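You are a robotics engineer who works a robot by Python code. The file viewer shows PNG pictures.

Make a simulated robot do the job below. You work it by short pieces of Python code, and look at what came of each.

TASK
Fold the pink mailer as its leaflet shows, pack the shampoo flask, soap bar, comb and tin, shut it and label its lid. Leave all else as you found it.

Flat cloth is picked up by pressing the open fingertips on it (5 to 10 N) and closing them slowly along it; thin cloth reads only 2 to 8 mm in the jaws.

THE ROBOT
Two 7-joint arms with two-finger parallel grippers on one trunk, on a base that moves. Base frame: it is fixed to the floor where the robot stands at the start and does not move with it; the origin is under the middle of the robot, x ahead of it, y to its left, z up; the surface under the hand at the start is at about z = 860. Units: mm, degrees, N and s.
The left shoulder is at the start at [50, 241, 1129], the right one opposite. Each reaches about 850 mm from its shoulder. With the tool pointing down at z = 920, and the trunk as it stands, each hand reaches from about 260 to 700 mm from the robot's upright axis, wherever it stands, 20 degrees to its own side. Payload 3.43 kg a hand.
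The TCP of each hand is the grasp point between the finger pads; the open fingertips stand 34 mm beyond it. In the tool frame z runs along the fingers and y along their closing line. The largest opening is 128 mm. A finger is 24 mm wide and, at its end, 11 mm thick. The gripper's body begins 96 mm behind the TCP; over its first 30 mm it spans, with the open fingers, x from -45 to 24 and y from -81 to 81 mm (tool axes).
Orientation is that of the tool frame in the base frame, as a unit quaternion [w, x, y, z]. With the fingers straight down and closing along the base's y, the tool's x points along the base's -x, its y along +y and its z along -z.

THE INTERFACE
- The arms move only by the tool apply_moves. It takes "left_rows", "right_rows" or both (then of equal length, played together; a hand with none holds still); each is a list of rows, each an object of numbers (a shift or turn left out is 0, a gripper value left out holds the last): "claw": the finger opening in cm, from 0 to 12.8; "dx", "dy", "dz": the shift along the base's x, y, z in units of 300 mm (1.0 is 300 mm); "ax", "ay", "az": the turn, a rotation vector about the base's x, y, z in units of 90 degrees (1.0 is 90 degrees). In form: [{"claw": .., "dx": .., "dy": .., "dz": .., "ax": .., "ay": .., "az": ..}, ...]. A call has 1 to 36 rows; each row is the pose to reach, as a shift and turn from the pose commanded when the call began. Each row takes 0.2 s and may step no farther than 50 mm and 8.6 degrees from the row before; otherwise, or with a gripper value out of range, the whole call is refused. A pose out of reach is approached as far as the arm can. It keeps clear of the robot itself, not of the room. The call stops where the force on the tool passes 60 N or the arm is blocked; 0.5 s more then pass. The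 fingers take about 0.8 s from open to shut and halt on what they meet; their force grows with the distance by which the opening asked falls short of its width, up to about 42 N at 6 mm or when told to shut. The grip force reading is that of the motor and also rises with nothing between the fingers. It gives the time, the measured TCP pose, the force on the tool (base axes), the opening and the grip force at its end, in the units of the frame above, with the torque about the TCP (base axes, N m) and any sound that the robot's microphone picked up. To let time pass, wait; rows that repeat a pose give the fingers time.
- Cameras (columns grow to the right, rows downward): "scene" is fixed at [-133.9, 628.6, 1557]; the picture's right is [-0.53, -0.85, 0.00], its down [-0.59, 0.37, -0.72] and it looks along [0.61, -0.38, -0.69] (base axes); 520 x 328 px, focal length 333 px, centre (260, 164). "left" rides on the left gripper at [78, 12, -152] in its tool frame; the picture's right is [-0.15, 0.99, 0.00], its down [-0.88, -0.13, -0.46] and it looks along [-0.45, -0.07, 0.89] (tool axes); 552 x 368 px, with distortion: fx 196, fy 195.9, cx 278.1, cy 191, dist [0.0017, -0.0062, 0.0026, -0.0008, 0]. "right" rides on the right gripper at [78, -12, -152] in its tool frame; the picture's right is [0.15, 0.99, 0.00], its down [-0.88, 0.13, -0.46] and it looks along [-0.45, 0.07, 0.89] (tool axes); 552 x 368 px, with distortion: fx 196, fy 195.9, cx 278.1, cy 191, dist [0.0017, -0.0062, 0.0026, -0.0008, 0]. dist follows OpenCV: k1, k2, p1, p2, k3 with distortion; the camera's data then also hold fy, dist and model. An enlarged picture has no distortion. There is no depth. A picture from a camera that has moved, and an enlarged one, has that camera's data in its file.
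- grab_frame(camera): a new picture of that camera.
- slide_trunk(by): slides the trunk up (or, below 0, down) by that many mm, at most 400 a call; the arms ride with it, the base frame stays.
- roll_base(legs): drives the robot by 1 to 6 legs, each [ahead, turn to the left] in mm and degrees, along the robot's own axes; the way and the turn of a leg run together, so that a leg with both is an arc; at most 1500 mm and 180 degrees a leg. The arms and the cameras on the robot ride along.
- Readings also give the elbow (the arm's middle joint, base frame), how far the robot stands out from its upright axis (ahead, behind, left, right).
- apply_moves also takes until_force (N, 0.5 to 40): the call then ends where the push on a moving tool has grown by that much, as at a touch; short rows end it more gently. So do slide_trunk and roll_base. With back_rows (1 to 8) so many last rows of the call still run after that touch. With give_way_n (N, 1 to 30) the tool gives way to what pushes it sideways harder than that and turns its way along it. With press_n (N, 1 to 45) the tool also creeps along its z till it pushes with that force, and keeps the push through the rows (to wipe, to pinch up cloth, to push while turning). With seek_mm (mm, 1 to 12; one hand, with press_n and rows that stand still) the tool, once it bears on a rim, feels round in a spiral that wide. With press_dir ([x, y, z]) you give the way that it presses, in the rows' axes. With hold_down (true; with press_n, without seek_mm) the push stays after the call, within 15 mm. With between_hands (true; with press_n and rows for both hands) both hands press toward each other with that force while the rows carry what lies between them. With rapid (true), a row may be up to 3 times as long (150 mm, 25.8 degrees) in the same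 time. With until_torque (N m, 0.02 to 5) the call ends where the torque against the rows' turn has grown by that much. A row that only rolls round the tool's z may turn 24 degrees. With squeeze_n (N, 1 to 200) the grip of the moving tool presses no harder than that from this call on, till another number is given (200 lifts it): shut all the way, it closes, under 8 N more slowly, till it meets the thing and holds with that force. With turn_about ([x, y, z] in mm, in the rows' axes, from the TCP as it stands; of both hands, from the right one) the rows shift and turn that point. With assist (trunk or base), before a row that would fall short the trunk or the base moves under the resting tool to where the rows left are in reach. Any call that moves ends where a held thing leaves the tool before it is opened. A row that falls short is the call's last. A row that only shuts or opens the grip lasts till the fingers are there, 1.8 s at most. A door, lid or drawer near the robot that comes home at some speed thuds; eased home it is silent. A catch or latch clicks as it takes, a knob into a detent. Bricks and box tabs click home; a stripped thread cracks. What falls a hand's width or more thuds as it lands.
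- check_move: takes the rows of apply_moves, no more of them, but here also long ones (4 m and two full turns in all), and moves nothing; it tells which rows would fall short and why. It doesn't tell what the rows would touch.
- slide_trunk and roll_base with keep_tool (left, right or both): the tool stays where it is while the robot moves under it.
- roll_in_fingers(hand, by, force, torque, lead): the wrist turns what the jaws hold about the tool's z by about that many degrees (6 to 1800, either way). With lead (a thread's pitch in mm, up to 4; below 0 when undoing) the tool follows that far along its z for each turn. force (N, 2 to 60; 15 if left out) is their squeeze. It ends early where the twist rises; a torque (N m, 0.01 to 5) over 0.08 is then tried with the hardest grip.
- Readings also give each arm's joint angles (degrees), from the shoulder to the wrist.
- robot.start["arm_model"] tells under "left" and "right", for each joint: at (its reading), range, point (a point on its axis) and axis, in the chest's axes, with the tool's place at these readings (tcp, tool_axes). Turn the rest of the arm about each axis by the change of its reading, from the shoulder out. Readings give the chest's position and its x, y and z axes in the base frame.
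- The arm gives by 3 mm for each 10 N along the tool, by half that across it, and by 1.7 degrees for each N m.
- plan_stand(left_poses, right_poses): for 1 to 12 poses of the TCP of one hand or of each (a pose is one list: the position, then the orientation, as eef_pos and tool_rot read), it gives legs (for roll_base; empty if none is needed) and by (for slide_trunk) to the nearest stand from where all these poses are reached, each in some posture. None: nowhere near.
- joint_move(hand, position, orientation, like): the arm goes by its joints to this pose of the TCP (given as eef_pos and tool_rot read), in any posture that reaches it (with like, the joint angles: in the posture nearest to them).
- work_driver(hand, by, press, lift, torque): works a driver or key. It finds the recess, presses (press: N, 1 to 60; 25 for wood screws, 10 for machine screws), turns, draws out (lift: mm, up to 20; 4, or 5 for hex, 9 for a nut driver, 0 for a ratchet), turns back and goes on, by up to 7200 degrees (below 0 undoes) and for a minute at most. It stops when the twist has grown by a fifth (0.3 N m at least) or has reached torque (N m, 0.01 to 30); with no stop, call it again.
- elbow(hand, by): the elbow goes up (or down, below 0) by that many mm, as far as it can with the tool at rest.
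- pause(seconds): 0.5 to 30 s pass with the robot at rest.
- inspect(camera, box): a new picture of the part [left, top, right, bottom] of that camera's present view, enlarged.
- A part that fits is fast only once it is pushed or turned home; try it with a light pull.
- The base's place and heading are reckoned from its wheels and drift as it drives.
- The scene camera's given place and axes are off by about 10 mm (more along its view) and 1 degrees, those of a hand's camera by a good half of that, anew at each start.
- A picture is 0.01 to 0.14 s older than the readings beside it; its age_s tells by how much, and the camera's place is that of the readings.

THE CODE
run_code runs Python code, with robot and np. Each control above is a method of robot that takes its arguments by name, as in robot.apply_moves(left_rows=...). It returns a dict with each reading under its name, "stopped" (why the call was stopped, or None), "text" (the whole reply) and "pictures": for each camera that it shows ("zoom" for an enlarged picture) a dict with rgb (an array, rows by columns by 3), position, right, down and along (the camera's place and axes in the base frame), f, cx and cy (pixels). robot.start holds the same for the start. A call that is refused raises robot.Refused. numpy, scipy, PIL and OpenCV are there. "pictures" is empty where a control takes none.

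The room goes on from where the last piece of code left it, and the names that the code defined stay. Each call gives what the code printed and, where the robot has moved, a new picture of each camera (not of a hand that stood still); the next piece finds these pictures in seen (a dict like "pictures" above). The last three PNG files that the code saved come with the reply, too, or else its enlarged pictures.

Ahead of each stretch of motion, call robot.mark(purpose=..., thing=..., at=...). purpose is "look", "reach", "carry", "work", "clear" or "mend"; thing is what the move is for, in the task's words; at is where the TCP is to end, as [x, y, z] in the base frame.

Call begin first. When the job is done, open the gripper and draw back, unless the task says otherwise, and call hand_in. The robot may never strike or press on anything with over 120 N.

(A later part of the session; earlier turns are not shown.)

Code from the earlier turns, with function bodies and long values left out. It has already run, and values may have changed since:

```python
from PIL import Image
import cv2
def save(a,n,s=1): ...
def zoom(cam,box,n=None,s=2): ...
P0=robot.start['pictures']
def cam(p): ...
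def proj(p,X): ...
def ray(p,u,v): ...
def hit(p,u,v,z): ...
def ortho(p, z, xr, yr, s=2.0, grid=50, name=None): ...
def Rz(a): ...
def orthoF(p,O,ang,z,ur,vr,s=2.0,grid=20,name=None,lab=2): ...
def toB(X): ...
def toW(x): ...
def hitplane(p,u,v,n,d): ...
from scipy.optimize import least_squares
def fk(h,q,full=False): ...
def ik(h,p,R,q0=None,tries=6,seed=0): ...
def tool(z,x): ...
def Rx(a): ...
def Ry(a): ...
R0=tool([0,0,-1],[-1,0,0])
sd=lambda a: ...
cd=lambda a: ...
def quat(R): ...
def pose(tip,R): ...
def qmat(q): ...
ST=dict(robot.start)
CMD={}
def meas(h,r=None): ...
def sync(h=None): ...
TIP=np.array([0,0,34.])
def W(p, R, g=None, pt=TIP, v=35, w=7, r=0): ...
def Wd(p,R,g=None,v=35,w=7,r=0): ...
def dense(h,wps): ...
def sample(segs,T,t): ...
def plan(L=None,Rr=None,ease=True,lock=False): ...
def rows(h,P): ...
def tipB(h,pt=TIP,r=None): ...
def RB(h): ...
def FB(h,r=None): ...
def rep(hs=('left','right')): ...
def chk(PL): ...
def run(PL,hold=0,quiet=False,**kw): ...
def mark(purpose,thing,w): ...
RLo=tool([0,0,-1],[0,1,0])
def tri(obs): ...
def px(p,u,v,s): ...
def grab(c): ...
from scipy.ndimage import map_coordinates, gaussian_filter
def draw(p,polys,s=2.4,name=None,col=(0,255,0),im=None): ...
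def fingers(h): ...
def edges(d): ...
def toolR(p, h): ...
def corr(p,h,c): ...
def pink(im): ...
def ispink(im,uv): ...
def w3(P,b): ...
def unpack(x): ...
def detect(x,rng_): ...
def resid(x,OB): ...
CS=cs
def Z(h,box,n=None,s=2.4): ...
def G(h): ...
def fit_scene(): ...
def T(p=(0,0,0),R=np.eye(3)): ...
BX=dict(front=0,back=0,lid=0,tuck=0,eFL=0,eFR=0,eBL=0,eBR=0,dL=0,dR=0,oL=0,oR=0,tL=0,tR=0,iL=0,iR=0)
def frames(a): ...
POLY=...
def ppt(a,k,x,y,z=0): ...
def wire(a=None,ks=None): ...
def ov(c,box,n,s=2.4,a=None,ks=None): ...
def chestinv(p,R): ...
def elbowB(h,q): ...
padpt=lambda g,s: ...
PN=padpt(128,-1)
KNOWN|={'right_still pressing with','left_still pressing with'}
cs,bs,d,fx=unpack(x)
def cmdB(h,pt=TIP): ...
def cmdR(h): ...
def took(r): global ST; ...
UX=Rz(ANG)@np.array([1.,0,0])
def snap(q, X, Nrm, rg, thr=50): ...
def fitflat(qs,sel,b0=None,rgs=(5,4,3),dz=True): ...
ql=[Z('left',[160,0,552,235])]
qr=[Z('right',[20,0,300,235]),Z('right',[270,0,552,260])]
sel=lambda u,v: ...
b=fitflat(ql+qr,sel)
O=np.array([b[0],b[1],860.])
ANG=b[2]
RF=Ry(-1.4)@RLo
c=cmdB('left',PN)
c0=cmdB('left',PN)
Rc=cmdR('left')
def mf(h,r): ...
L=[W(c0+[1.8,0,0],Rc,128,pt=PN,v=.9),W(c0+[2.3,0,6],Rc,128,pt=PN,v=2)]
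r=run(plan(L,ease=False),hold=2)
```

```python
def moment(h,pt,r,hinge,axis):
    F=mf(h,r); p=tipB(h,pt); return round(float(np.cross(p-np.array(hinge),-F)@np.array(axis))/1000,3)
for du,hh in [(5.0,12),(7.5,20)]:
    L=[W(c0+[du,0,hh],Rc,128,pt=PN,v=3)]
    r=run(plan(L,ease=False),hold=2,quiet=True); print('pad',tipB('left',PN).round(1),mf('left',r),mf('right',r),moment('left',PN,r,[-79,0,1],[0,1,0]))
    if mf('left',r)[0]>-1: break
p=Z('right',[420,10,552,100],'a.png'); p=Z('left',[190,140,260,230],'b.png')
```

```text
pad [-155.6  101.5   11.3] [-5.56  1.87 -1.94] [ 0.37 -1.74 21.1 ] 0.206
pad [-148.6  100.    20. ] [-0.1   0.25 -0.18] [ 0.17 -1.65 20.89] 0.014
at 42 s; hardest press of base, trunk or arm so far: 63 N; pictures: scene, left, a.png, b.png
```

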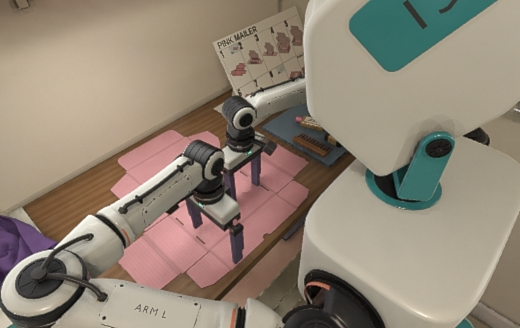

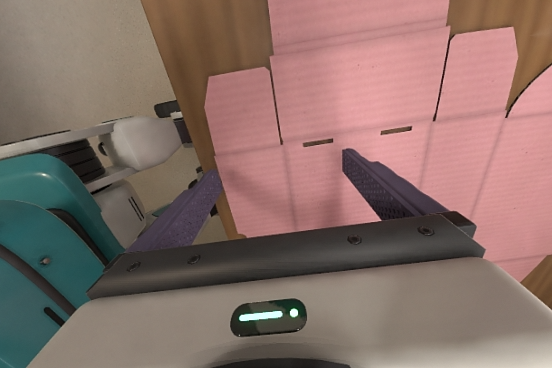

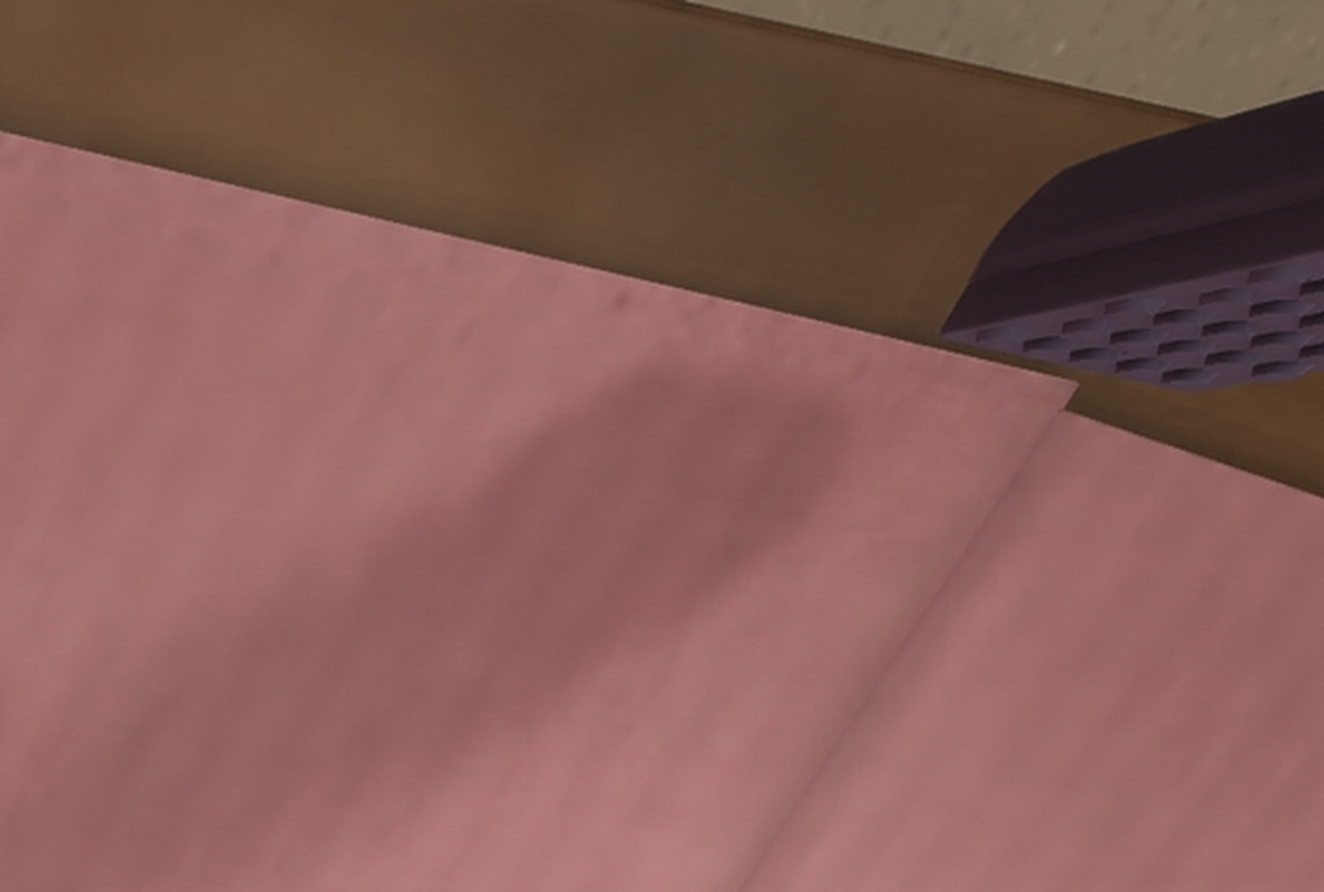

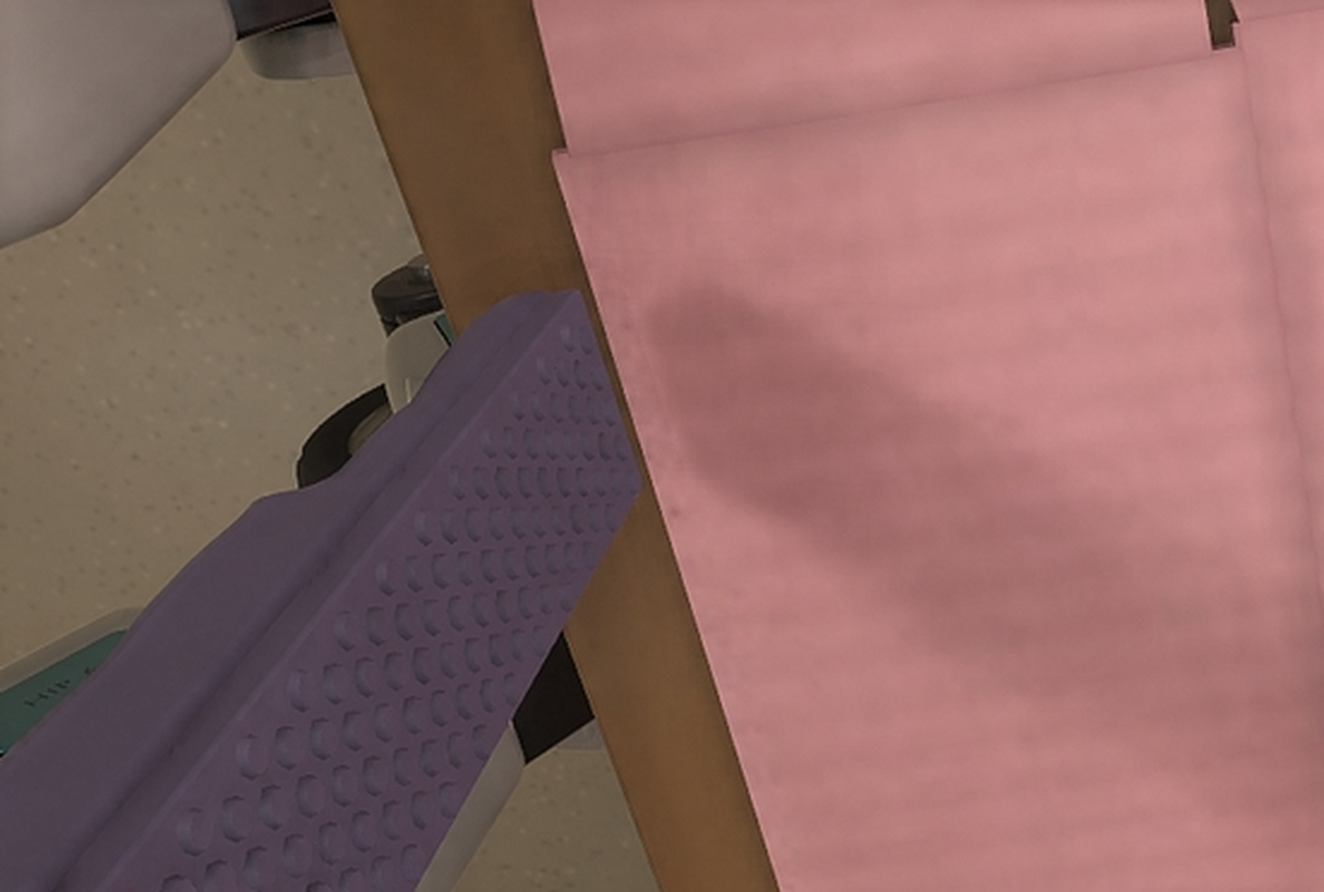

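```python
ql=[Z('left',[160,0,552,235])]; qr=[Z('right',[20,0,300,235]),Z('right',[270,0,552,260])]
b=fitflat(ql+qr,lambda u,v:True); O=np.array([b[0],b[1],860.]); ANG=b[2]
q=Z('left',[140,0,300,240]); orthoF(q,O,ANG,0,(-200,-120),(60,330),4,grid=10,name='a.png')
zs1=zoom('scene',[105,120,340,328]); q=corr(zs1,'scene',CS['scene']); orthoF(q,O,ANG,0,(-240,-100),(-200,300),2.6,grid=10,name='b.png');
print(ST['robot x, y, heading'],toB(list(ST['robot x, y, heading'][:2])+[860]))
```

```text
fit [70, 65, 97] 0.67 [411.44 420.27  15.54 859.97] shift [ 0.7 -1.1 -0. ] -0.65
[-30.4, 274.6, 16.8] [-464.71996451  -21.92996684    0.        ]
at 42 s; hardest press of base, trunk or arm so far: 63 N; pictures: a.png, b.png
```

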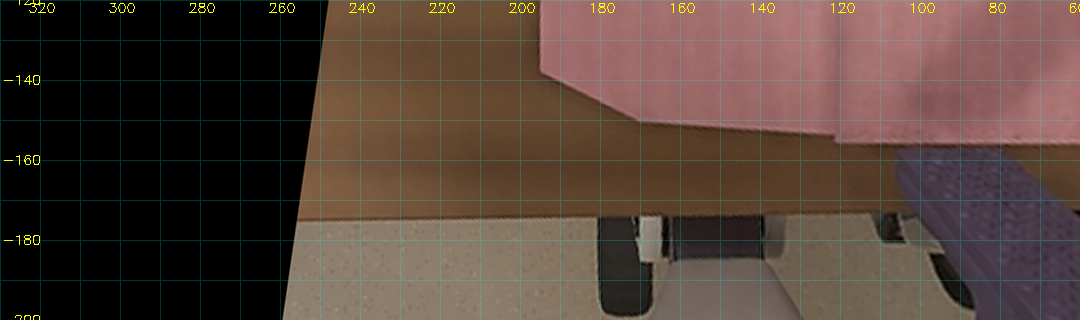

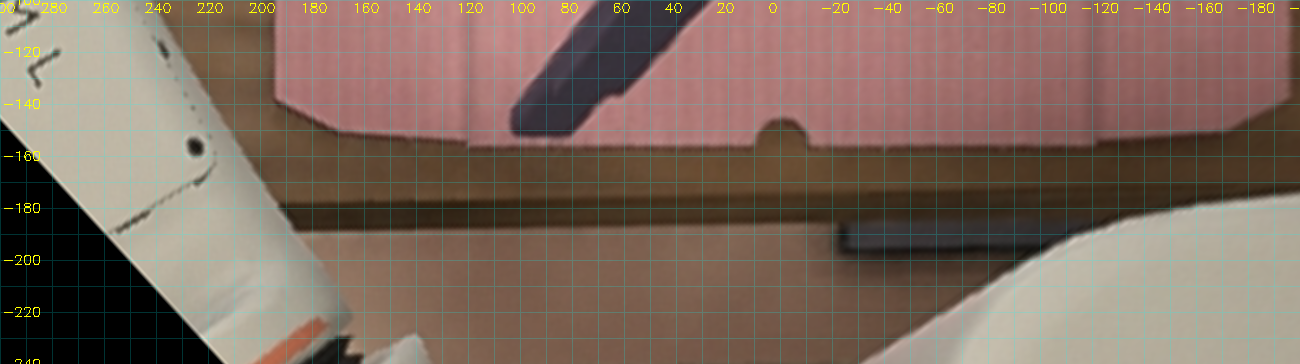

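```python
TO,TANG=O.copy(),ANG   # table-fixed frame, edge at u=-172.5
mark('carry','pink mailer',meas('right')[0]-131*UX)
pr0=meas('right')[0]
r=robot.roll_base(legs=[[-131,0]]); took(r); dp=meas('right')[0]-pr0; print(dp,ST['robot x, y, heading'])
sync(); CMD['right']=(CMD['right'][0]-[0,0,.3*ST['right_force'][2]],CMD['right'][1]); O=O+[dp[0],dp[1],0]; rep()
ql=[Z('left',[160,0,552,235])]; qr=[Z('right',[20,0,300,235]),Z('right',[270,0,552,260])]
draw(ql[0],wire(),name='a.png'); draw(qr[0],wire(),name='b.png');
```

```text
[-126.5  -35.8    0. ] [-158.1, 239.0, 16.9]
 left: tip [-87.1 100.1  21.8] z [ 0.03  0.   -1.  ] F [0.2 0.4 0.5] T [0.01 0.02 0.02] gap 128.1 gf 0.0 err [0. 0. 0.] q [101, 36, -98, 117, 96, -84, -10]
 right: tip [-13.4 -65.2   2.5] z [ 0.01 -0.   -1.  ] F [-1.2 -2.2 22.1] T [-0.16  0.26 -0.02] gap 79.8 gf 0.0 err [0.  0.  6.6] q [90, 21, -90, 94, 90, -90, 73]
at 43 s; hardest press of base, trunk or arm so far: 63 N; pictures: scene, right, left, a.png, b.png
```

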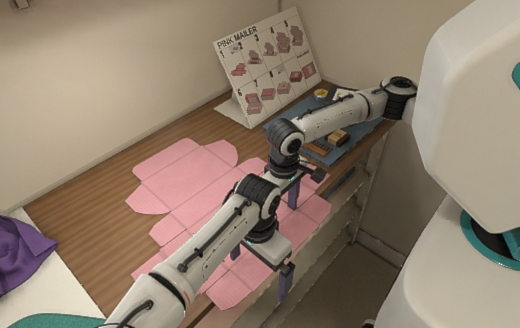

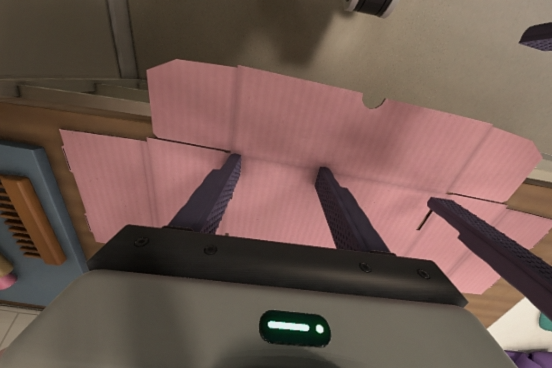

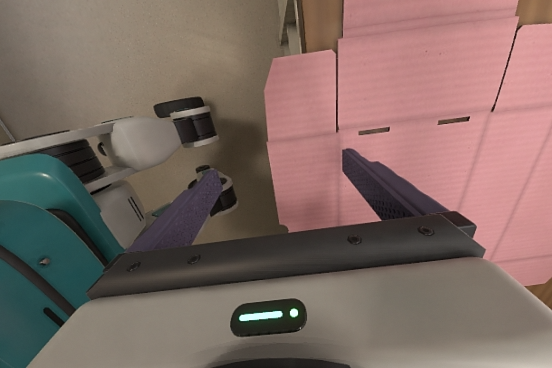

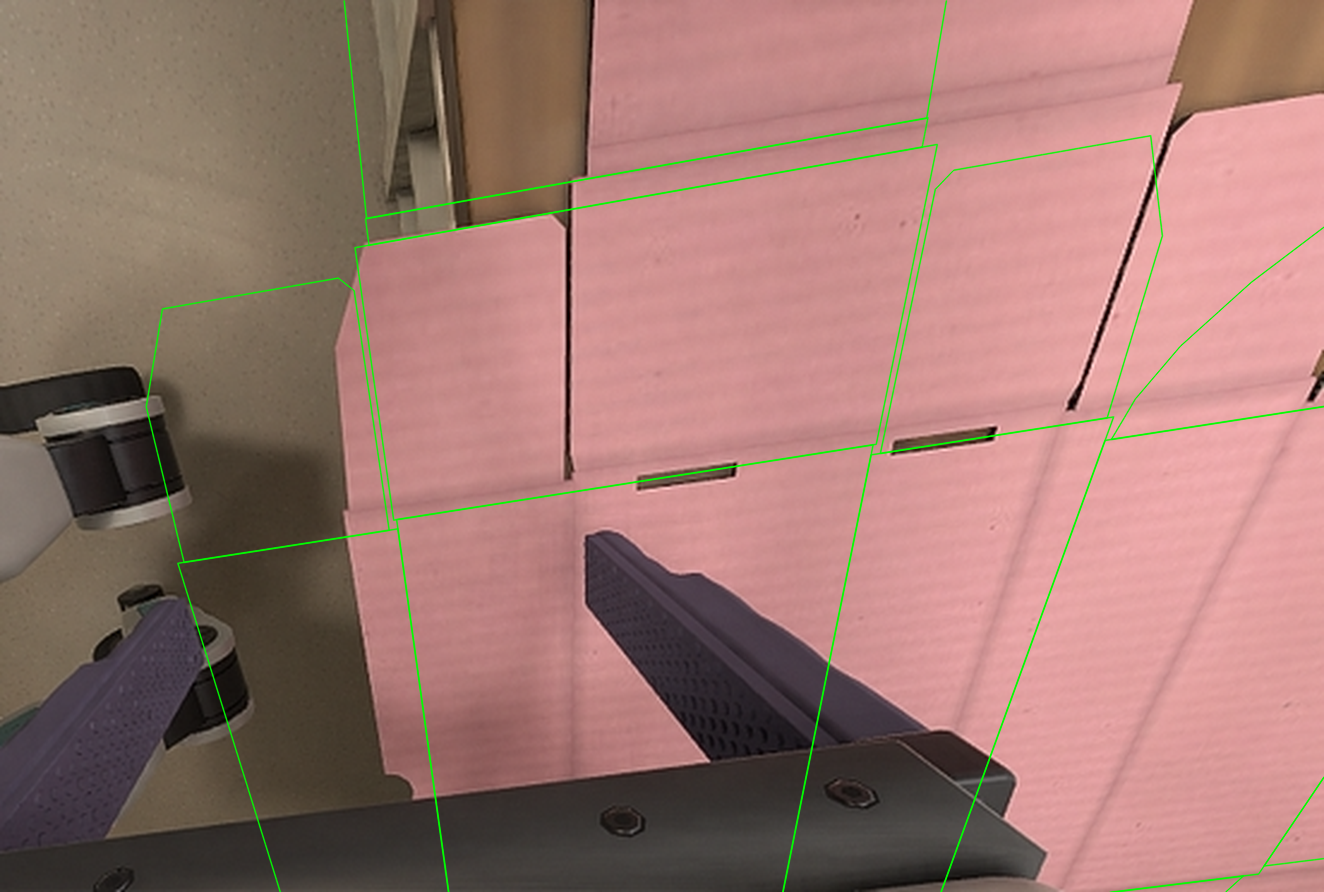

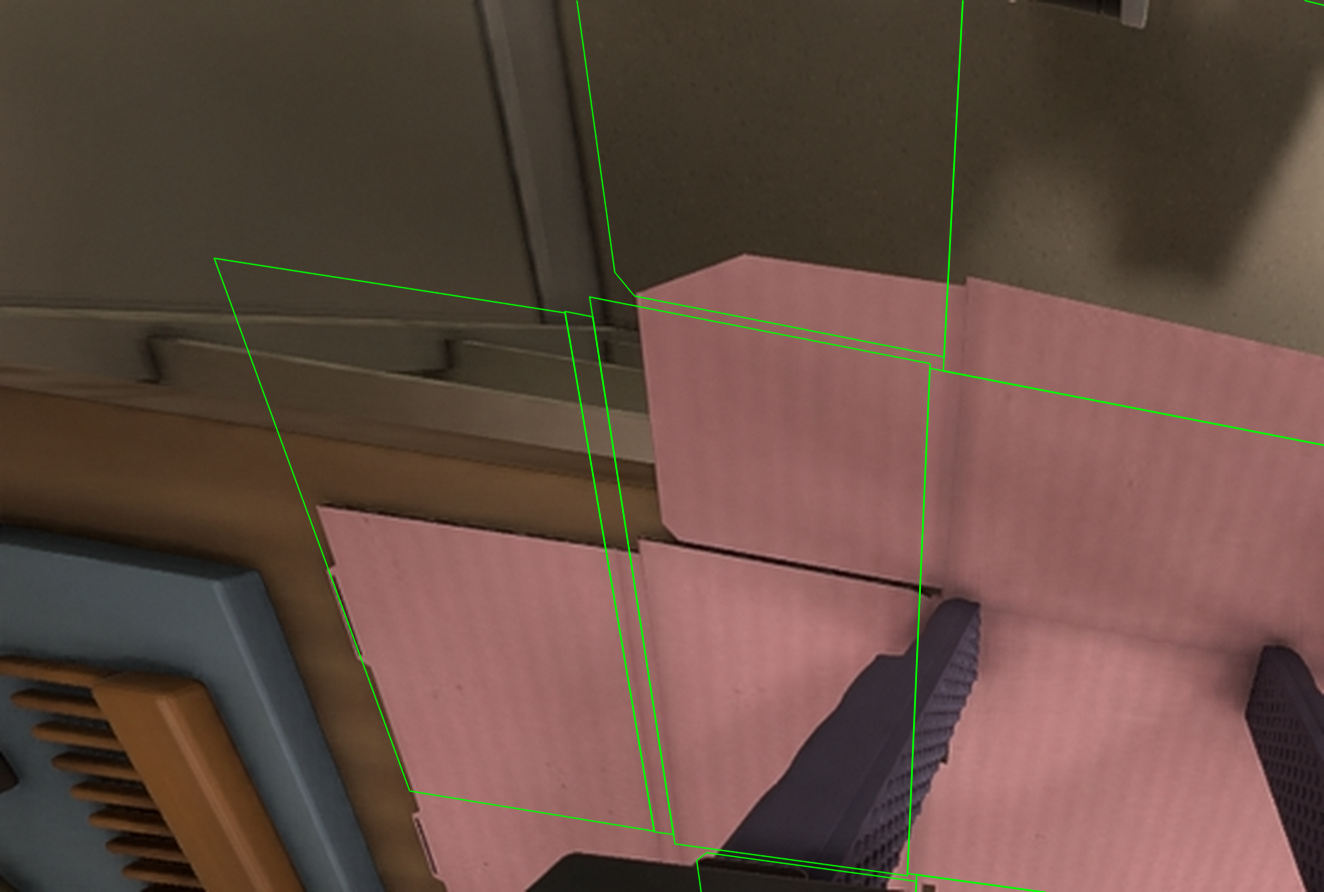

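```python
b0=np.r_[toW([55,5,0])[:2],ANG,861.3]
b=fitflat(ql+qr,lambda u,v:True,b0,rgs=(9,6,4,3)); O=np.array([b[0],b[1],860.]); ANG=b[2]
draw(ql[0],wire(),name='a.png'); rep()
def tableB():
    pts=np.array([[-172.5+.011*v*-1,v,0] for v in (-280,0,280)])@Rz(TANG).T+TO; return toB(pts).round(1)
print(tableB(), toB(list(ST['robot x, y, heading'][:2])+[860]))
orthoF(ql[0],O,ANG,0,(-170,-40),(150,330),4,grid=10,name='b.png');
zs1=zoom('scene',[105,120,340,328]); print('scene'); fitflat([corr(zs1,'scene',CS['scene'])],lambda u,v:True)
```

```text
fit [67, 32, 54] 0.91 [340.74 403.9   14.71 860.98] shift [59.   3.8  1. ] -0.83
 left: tip [-147.4   94.2   21.8] z [ 0.03  0.   -1.  ] F [0.2 0.4 0.5] T [0.01 0.02 0.02] gap 128.1 gf 0.0 err [0. 0. 0.] q [101, 36, -98, 117, 96, -84, -10]
 right: tip [-71.4 -70.    2.5] z [ 0.01 -0.   -1.  ] F [-1.2 -2.2 22.1] T [-0.16  0.26 -0.02] gap 79.8 gf 0.0 err [0.  0.  6.6] q [90, 21, -90, 94, 90, -90, 73]
[[ -92.8 -284.6    0. ]
 [ -99.9   -4.6    0. ]
 [-107.1  275.3    0. ]] [-524.36793497  -32.7986003     0.        ]
scene
fit [104] 0.31 [340.75 400.78  14.37 861.76] shift [-0.8 -3.   1.8] -0.35
at 43 s; hardest press of base, trunk or arm so far: 63 N; pictures: a.png, b.png
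```

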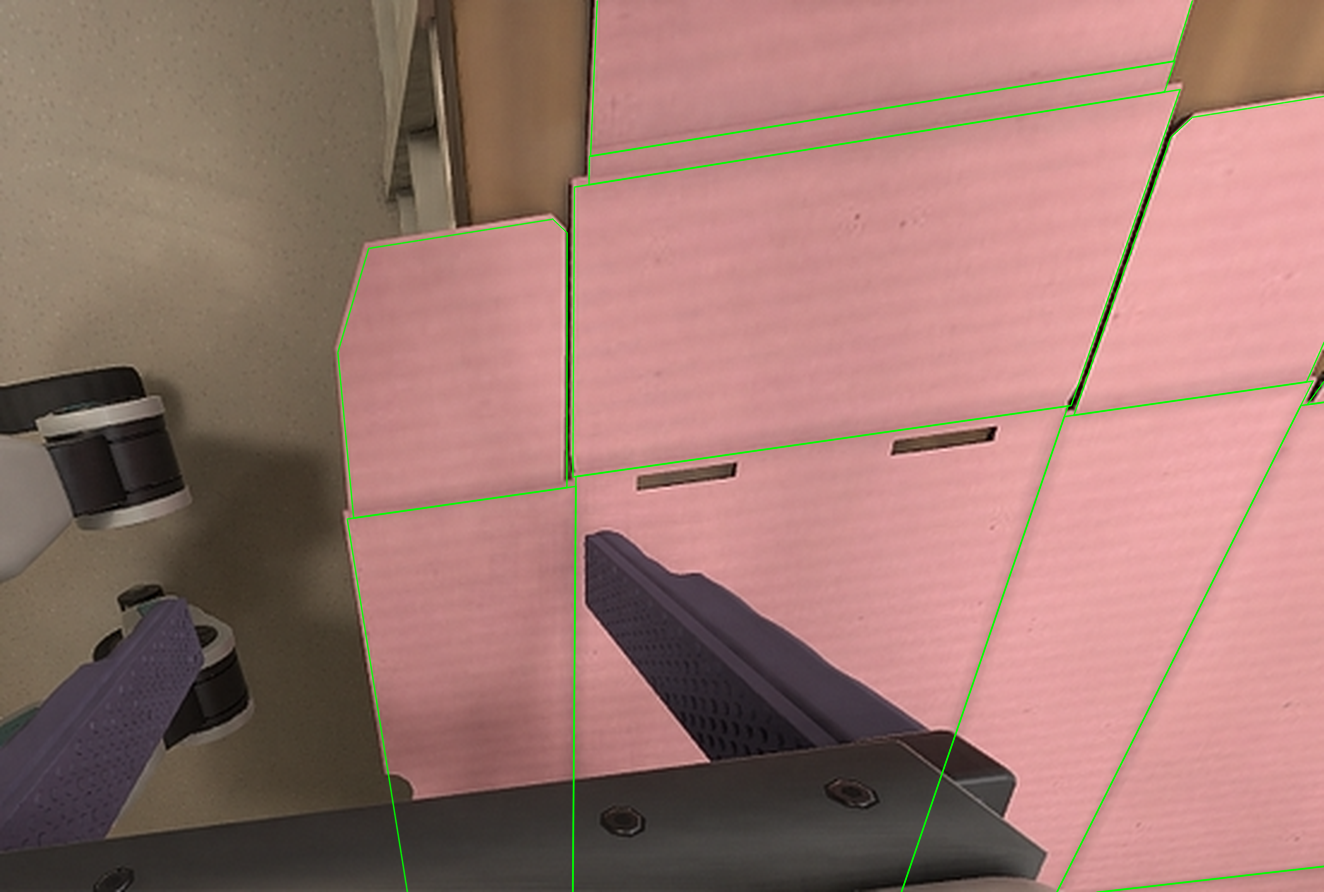

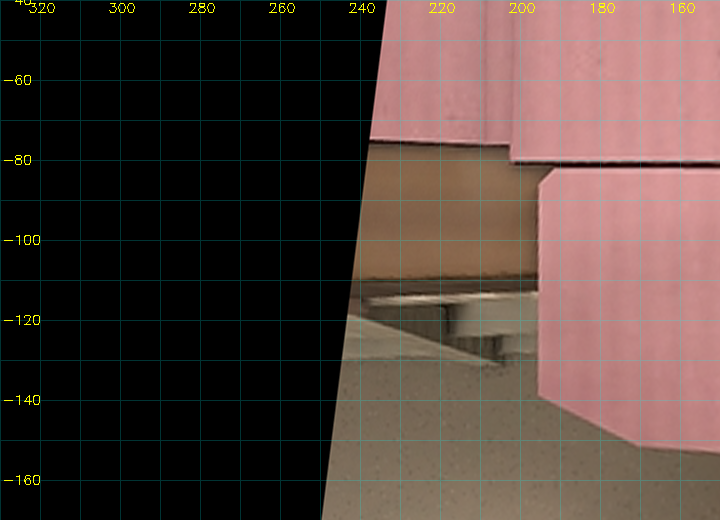

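```python
TO=TO-3*UX
c=cmdB('right'); Rc=cmdR('right'); print(c)
pb=meas('right')[0]
Rr=[W(c+[0,0,3],Rc,80,v=1.5),W(c+[-30,0,3],Rz(1.0)@Rc,80,v=3.5)]
mark('carry','pink mailer',Rr[-1])
r=run(plan(None,Rr),hold=2); print(mf('right',r),((meas('right')[0]-pb)@Rz(ANG)).round(1))
ql=[Z('left',[160,0,552,235])]; qr=[Z('right',[20,0,300,235]),Z('right',[270,0,552,260])]
zs1=zoom('scene',[105,120,340,328])
for sh in (-28,-20,-12):
    try: b=fitflat(ql,lambda u,v:True,np.r_[toW([sh,0,0])[:2],ANG+.7,861.3],rgs=(7,5,4,3))
    except Exception as e: print(e)
draw(ql[0],wire(),name='a.png');
```

```text
[-71.37118805 -70.04224062  -4.12938766]
t 45.9
 right: tip [-99.3 -69.2   5.7] z [ 0.01  0.   -1.  ] F [-0.7 -0.2  0.3] T [-0.01 -0.02  0.01] gap 80.0 gf 0.1 err [2.  0.7 6.8] q [90, 23, -89, 102, 90, -91, 78]
[0.34 0.41 0.11] [-28.    0.7   3.2]
fit [3] 0.0 [101.74 341.5   14.47 861.3 ] shift [-247.     0.3    1.3] -0.25
fit [5] 0.0 [113.02 344.44  14.46 861.3 ] shift [-235.4    0.3    1.3] -0.25
fit [3] 0.06 [ 83.06 337.12  14.28 861.3 ] shift [-266.2    0.9    1.3] -0.44
at 46 s; hardest press of base, trunk or arm so far: 63 N; pictures: scene, right, a.png
```

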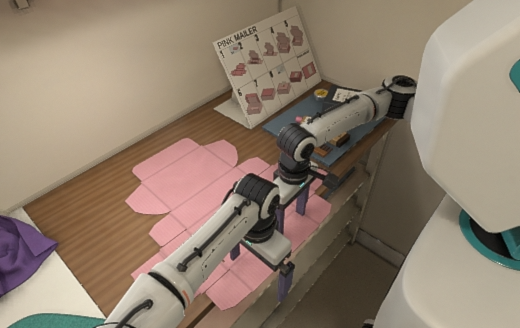

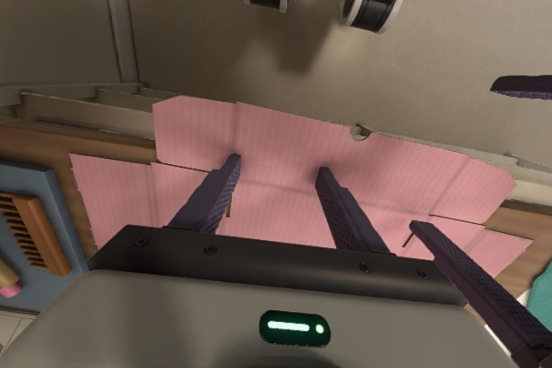

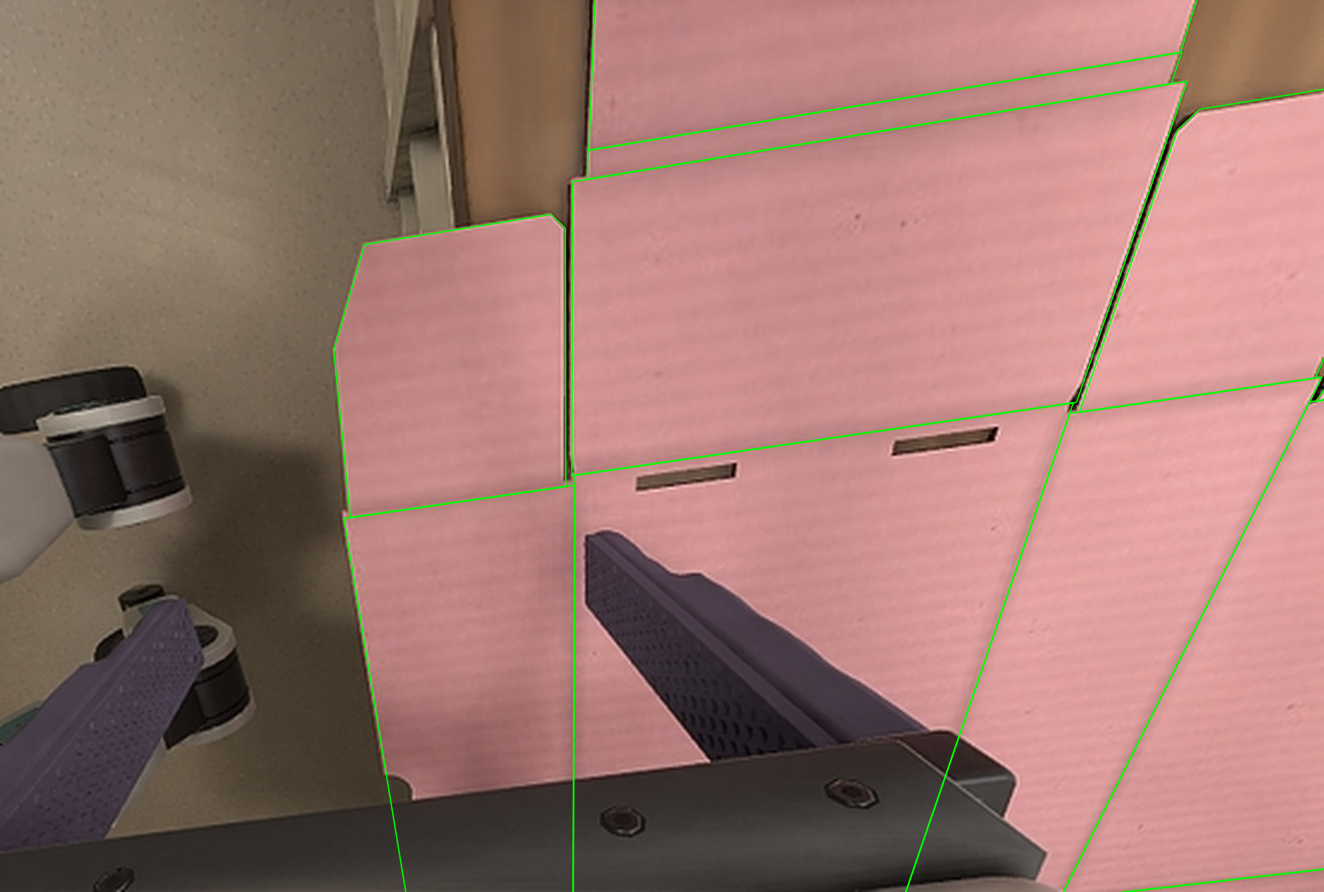

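```python
sync('right'); KNOWN|={'right_pressing','left_pressing'}
from matplotlib.path import Path as MPath
PPTS={}
for k,P in POLY.items():
    P=np.array(P,float); e=np.concatenate([np.linspace(a,b,max(2,int(np.linalg.norm(b-a)/4))) for a,b in zip(P,np.roll(P,-1,0))])
    g=np.array([[a,b] for a in np.arange(P[:,0].min(),P[:,0].max(),5) for b in np.arange(P[:,1].min(),P[:,1].max(),5)]); g=g[MPath(P).contains_points(g)]
    Q=np.r_[e,g]; PPTS[k]=np.c_[Q,np.zeros(len(Q)),np.ones(len(Q))]
def parts(g):
    h=g/2; return {'f+':[(-12,h,0),(12,h+11,34)],'f-':[(-12,-h-11,0),(12,-h,34)],'F+':[(-13,h,-96),(13,h+17,0)],'F-':[(-13,-h-17,-96),(13,-h,0)],
     'body':[(-45,-max(72,h+17),-150),(24,max(72,h+17),-96)],'cam':[(40,-35,-195),(105,35,-132)],'wrist':[(-52,-52,-290),(52,52,-150)]}
def sdbox(P,lo,hi):
    q=np.maximum(np.array(lo)-P,P-np.array(hi)); return np.linalg.norm(np.maximum(q,0),axis=1)+np.minimum(q.max(1),0)
def corners(lo,hi): return np.array([[a,b,c] for a in (lo[0],hi[0]) for b in (lo[1],hi[1]) for c in (lo[2],hi[2])],float)
def clear(w,g,a,thr=8,M=None):
    p=toB(w['p']); R=Rz(ANG).T@w['R']; F=frames(a); out=[]
    for k in POLY:
        X=(PPTS[k]@((F[k] if M is None else M@F[k]).T))[:,:3]; Xt=(X-p)@R
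        for n,(lo,hi) in parts(g).items():
            dd=sdbox(Xt,lo,hi).min()-.8
            if dd<thr: out.append(f'{n}/{k}:{dd:.0f}')
    for n,(lo,hi) in parts(g).items():
        z=(corners(lo,hi)@R.T+p)[:,2].min()
        if z<thr+8: out.append(f'{n}/table:{z:.0f}')
    return ' '.join(out)
def handdist(w1,g1,w2,g2):
    m=1e9
    for (wa,ga,wb,gb) in ((w1,g1,w2,g2),(w2,g2,w1,g1)):
        for n,(lo,hi) in parts(ga).items():
            G_=np.array([[a,b,c] for a in np.linspace(lo[0],hi[0],4) for b in np.linspace(lo[1],hi[1],5) for c in np.linspace(lo[2],hi[2],5)])
            X=((G_@wa['R'].T+wa['p'])-wb['p'])@wb['R']
            for n2,(l2,h2) in parts(gb).items(): m=min(m,sdbox(X,l2,h2).min())
    return round(m)
def zdir(s,slope,yaw): # s=+1: left hand pointing right; yaw>0 points away from the robot
    return np.array([cd(slope)*sd(yaw),-s*cd(slope)*cd(yaw),-sd(slope)])
def Rbar(s,slope,yaw): return tool(zdir(s,slope,yaw),[0,0,-1])
def ikB(h,w,du=0,q0=None):
    pc,Rc=chestinv(w['p']-du*UX,w['R']); e,q=ik(h,pc,Rc,q0=q0 if q0 is not None else ST[h+'_joint angles'],tries=1); return round(e,1),q.round().astype(int).tolist(),(elbowB(h,q)+[du,0,0]).round().tolist()
UX=Rz(ANG)@np.array([1.,0,0])
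Mt=T((-103,0,0))@T(R=Ry(-7))@T((103,0,0))
for n,w,a,M in [('pre',W([224,208,13],Rbar(1,33,22)),BX,Mt),('in',W([250,140,13],Rbar(1,33,22)),BX,Mt)]:
    print(n,ikB('left',w,70),clear(w,0,a,M=M))
for th,r_,v_,sl,yw in [(20,170,135,25,20),(35,170,130,15,12),(50,165,120,12,2),(65,145,105,12,-10),(80,120,95,18,-10),(95,100,90,25,-8),(112,90,90,28,-5)]:
    tip=np.array([79+r_*cd(th)+12*sd(th),v_,r_*sd(th)-12*cd(th)]); w=W(tip,Rbar(1,sl,yw))
    print(th,ikB('left',w,70),clear(w,0,{**BX,'back':th}))
wh=W([12,-55,8],Ry(-30)@R0); print(wh['R'][:,2],ikB('right',wh,70),clear(wh,90,{**BX,'back':115,'front':112}))
```

```text
Traceback (most recent call last):
  File "code34", line 3, in <module>
    from matplotlib.path import Path as MPath
ModuleNotFoundError: No module named 'matplotlib'
at 46 s; hardest press of base, trunk or arm so far: 63 N; pictures: none, as the robot has not moved
```

```python
PPTS={}
for k,P in POLY.items():
    P=np.array(P,float); e=np.concatenate([np.linspace(a,b,max(2,int(np.linalg.norm(b-a)/4))) for a,b in zip(P,np.roll(P,-1,0))])
    g=np.array([[a,b] for a in np.arange(P[:,0].min(),P[:,0].max(),5) for b in np.arange(P[:,1].min(),P[:,1].max(),5) if cv2.pointPolygonTest(P.astype(np.float32),(float(a),float(b)),False)>=0])
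    Q=np.r_[e,g]; PPTS[k]=np.c_[Q,np.zeros(len(Q)),np.ones(len(Q))]
def parts(g):
    h=g/2; return {'f+':[(-12,h,0),(12,h+11,34)],'f-':[(-12,-h-11,0),(12,-h,34)],'F+':[(-13,h,-96),(13,h+17,0)],'F-':[(-13,-h-17,-96),(13,-h,0)],
     'body':[(-45,-max(72,h+17),-150),(24,max(72,h+17),-96)],'cam':[(40,-35,-195),(105,35,-132)],'wrist':[(-52,-52,-290),(52,52,-150)]}
def sdbox(P,lo,hi):
    q=np.maximum(np.array(lo)-P,P-np.array(hi)); return np.linalg.norm(np.maximum(q,0),axis=1)+np.minimum(q.max(1),0)
def corners(lo,hi): return np.array([[a,b,c] for a in (lo[0],hi[0]) for b in (lo[1],hi[1]) for c in (lo[2],hi[2])],float)
def clear(w,g,a,thr=8,M=None):
    p=toB(w['p']); R=Rz(ANG).T@w['R']; F=frames(a); out=[]
    for k in POLY:
        X=(PPTS[k]@((F[k] if M is None else M@F[k]).T))[:,:3]; Xt=(X-p)@R
        for n,(lo,hi) in parts(g).items():
            dd=sdbox(Xt,lo,hi).min()-.8
            if dd<thr: out.append(f'{n}/{k}:{dd:.0f}')
    for n,(lo,hi) in parts(g).items():
        z=(corners(lo,hi)@R.T+p)[:,2].min()
        if z<thr+8: out.append(f'{n}/table:{z:.0f}')
    return ' '.join(out)
def handdist(w1,g1,w2,g2):
    m=1e9
    for (wa,ga,wb,gb) in ((w1,g1,w2,g2),(w2,g2,w1,g1)):
        for n,(lo,hi) in parts(ga).items():
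            G_=np.array([[a,b,c] for a in np.linspace(lo[0],hi[0],4) for b in np.linspace(lo[1],hi[1],5) for c in np.linspace(lo[2],hi[2],5)])
            X=((G_@wa['R'].T+wa['p'])-wb['p'])@wb['R']
            for n2,(l2,h2) in parts(gb).items(): m=min(m,sdbox(X,l2,h2).min())
    return round(m)
def zdir(s,slope,yaw): # s=+1: left hand pointing right; yaw>0 points away from the robot
    return np.array([cd(slope)*sd(yaw),-s*cd(slope)*cd(yaw),-sd(slope)])
def Rbar(s,slope,yaw): return tool(zdir(s,slope,yaw),[0,0,-1])
def ikB(h,w,du=0,q0=None):
    pc,Rc=chestinv(w['p']-du*UX,w['R']); e,q=ik(h,pc,Rc,q0=q0 if q0 is not None else ST[h+'_joint angles'],tries=1); return round(float(e),1),q.round().astype(int).tolist(),(elbowB(h,q)+[du,0,0]).round().tolist()
UX=Rz(ANG)@np.array([1.,0,0])
Mt=T((-103,0,0))@T(R=Ry(-7))@T((103,0,0))
for n,w,a,M in [('pre',W([224,208,13],Rbar(1,33,22)),BX,Mt),('in',W([250,140,13],Rbar(1,33,22)),BX,Mt)]:
    print(n,ikB('left',w,70),clear(w,0,a,M=M))
for th,r_,v_,sl,yw in [(20,170,135,25,20),(35,170,130,15,12),(50,165,120,12,2),(65,145,105,12,-10),(80,120,95,18,-10),(95,100,90,25,-8),(112,90,90,28,-5)]:
    tip=np.array([79+r_*cd(th)+12*sd(th),v_,r_*sd(th)-12*cd(th)]); w=W(tip,Rbar(1,sl,yw))
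    print(th,ikB('left',w,70),clear(w,0,{**BX,'back':th}))
wh=W([12,-55,8],Ry(-30)@R0); print((Ry(-30)@R0)[:,2],ikB('right',wh,70),clear(wh,90,{**BX,'back':115,'front':112}))
```

```text
pre (0.0, [66, 27, -34, 29, 98, -81, -83], [-153.0, 349.0, 171.0]) f+/table:3 f-/table:3 cam/table:15
in (0.0, [71, 20, -46, 24, 105, -74, -82], [-132.0, 313.0, 186.0]) f+/dL:1 f-/dL:0 F+/dL:-9 F-/dL:-9 f+/table:3 f-/table:3 cam/table:15
20 (0.0, [70, 22, -45, 27, 114, -76, -85], [-138.0, 325.0, 182.0]) f+/dL:-6 f-/dL:-6 F+/dL:-7 F-/dL:-3
35 (6.7, [78, 18, -70, 8, 147, -88, -99], [-121.0, 298.0, 213.0]) f+/dL:-4 f-/dL:-6 F+/dL:-9 F-/dL:-6
50 (14.8, [79, 17, -60, 8, 139, -97, -99], [-118.0, 296.0, 223.0]) f+/lid:7 f-/lid:5 f+/dL:0 f-/dL:-6 F+/dL:-4 F-/dL:-9
65 (19.5, [80, 16, -64, 7, 141, -107, -101], [-115.0, 287.0, 227.0]) f+/lid:7 f-/lid:-2 f+/dL:7 f-/dL:-2 F-/dL:-5
80 (0.0, [69, 25, -43, 38, 122, -100, -87], [-144.0, 337.0, 182.0]) f-/lid:-1 f-/dL:0 F-/dL:-3
95 (0.0, [64, 34, -46, 61, 121, -91, -77], [-176.0, 381.0, 164.0]) f-/lid:0 F-/lid:5 f-/dL:3 F-/dL:-0
112 (0.0, [60, 42, -49, 75, 122, -83, -72], [-206.0, 414.0, 160.0]) f+/back:8 f-/back:5 f+/lid:8 f-/lid:-1 F-/lid:8 f-/dL:2 F-/dL:-0
[ 0.5        0.        -0.8660254] (0.0, [99, 20, -103, 118, 63, -83, 104], [-97.0, -347.0, 309.0]) f+/floor:1 f-/floor:1 F+/front:8 F-/front:8 f+/table:2 f-/table:2
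at 46 s; hardest press of base, trunk or arm so far: 63 N; pictures: none, as the robot has not moved
```

```python
q=Z('scene',[0,150,260,328]); a1=orthoF(q,O,ANG,0,(-120,450),(150,620),1.3,grid=50,lab=1)
q0_=corr(P0['left'],'left',CS['left']); sh=(np.array(TO)-O)@Rz(ANG)
a2=orthoF(q0_,np.r_[bs[0][:2],860]-Rz(bs[0][2])@[sh[0],0,0],bs[0][2],0,(-120,450),(150,620),1.3,grid=50,lab=1)
Image.fromarray(np.hstack([a1,a2])).save('a.png'); print(sh)
DU=92
L=[W([-95,130,60],Ry(-1)@RLo,90,v=35,r=2),W([224-DU,210,40],Rbar(1,33,22),0,v=35)]
Rr=[W([-141-DU,-55,16],R0,90,v=20)]
PL=plan(L,Rr); chk(PL)
for p,R,g in PL['left'][::2]: print(toB(p+R@TIP).round(),clear(dict(p=p,R=R),g,BX))
```

```text
[69.54061655 -2.2219616   0.        ]
12 rows: every row is in reach
[-135.  102.   31.] 
[-86. 133.  57.] 
[-35. 151.  55.] 
[ 16. 169.  50.] 
[ 68. 187.  46.] 
[119. 205.  41.]
at 46 s; hardest press of base, trunk or arm so far: 63 N; pictures: scene, a.png
```

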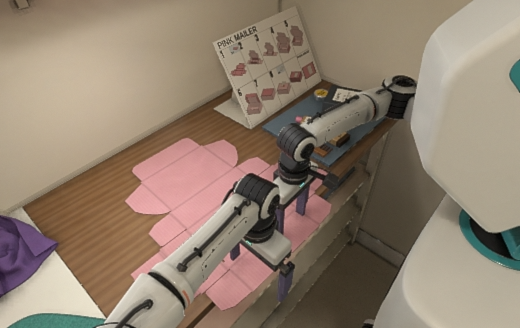

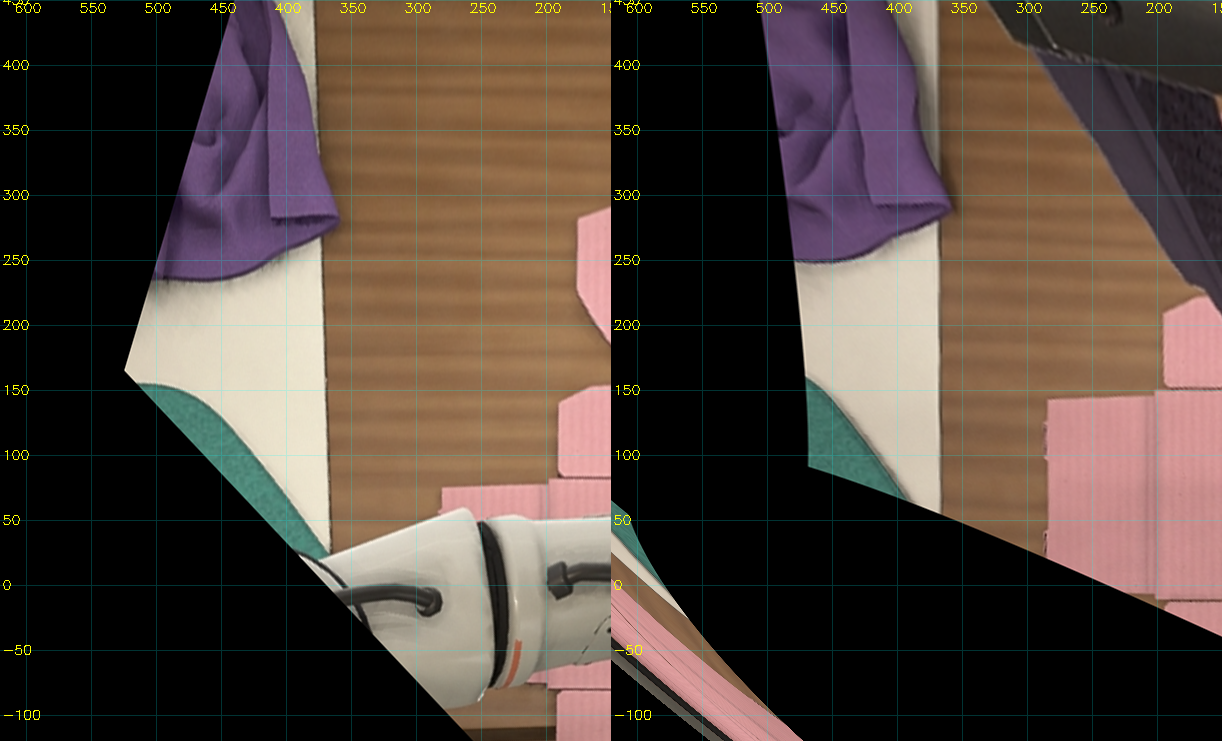

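```python
Rr=[W([-141,-55,14],R0,90,v=20)]
PL=plan(L,Rr)
mark('reach','lid of the pink mailer',W([224,210,13],Rbar(1,33,22)))
run(PL)
r=robot.roll_base(legs=[[DU,0]],keep_tool='right'); took(r); sync(); rep()
print(toB(list(ST['robot x, y, heading'][:2])+[860]))
qr=[Z('right',[20,60,300,235]),Z('right',[270,60,552,290])]; ql=[Z('left',[150,60,520,240])]
draw(ql[0],wire(),name='a.png'); draw(qr[1],wire(),name='b.png');
```

```text
t 50.0
 left: tip [133.1 207.9  40.7] z [ 0.31 -0.78 -0.55] F [-0.1  0.1 -0.2] T [0.01 0.01 0.02] gap 0.2 gf 29.5 err [ 1.3 -2.1  0.7] q [75, 41, -73, 46, 133, -69, -80]
 right: tip [-141.1  -55.2   14.3] z [-0.  0. -1.] F [-1.2 -0.3  0.5] T [ 0.02 -0.01 -0.03] gap 89.1 gf 0.0 err [-0.  -0.3  0.3] q [91, 21, -88, 108, 91, -92, 89]
 left: tip [225.7 211.6  40.7] z [ 0.31 -0.78 -0.54] F [-0.9  1.2  0.1] T [ 0.   -0.02 -0.03] gap 0.2 gf 30.3 err [0. 0. 0.] q [74, 41, -73, 45, 133, -69, -80]
 right: tip [-140.9  -55.5   13.8] z [ 0.  0. -1.] F [ 0.8 -0.5  0.2] T [0.06 0.   0.03] gap 89.1 gf 0.0 err [0. 0. 0.] q [90, 20, -88, 125, 91, -92, 107]
[-432.9850664   -31.67106621    0.        ]
at 53 s; hardest press of base, trunk or arm so far: 63 N; pictures: scene, right, left, a.png, b.png
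```

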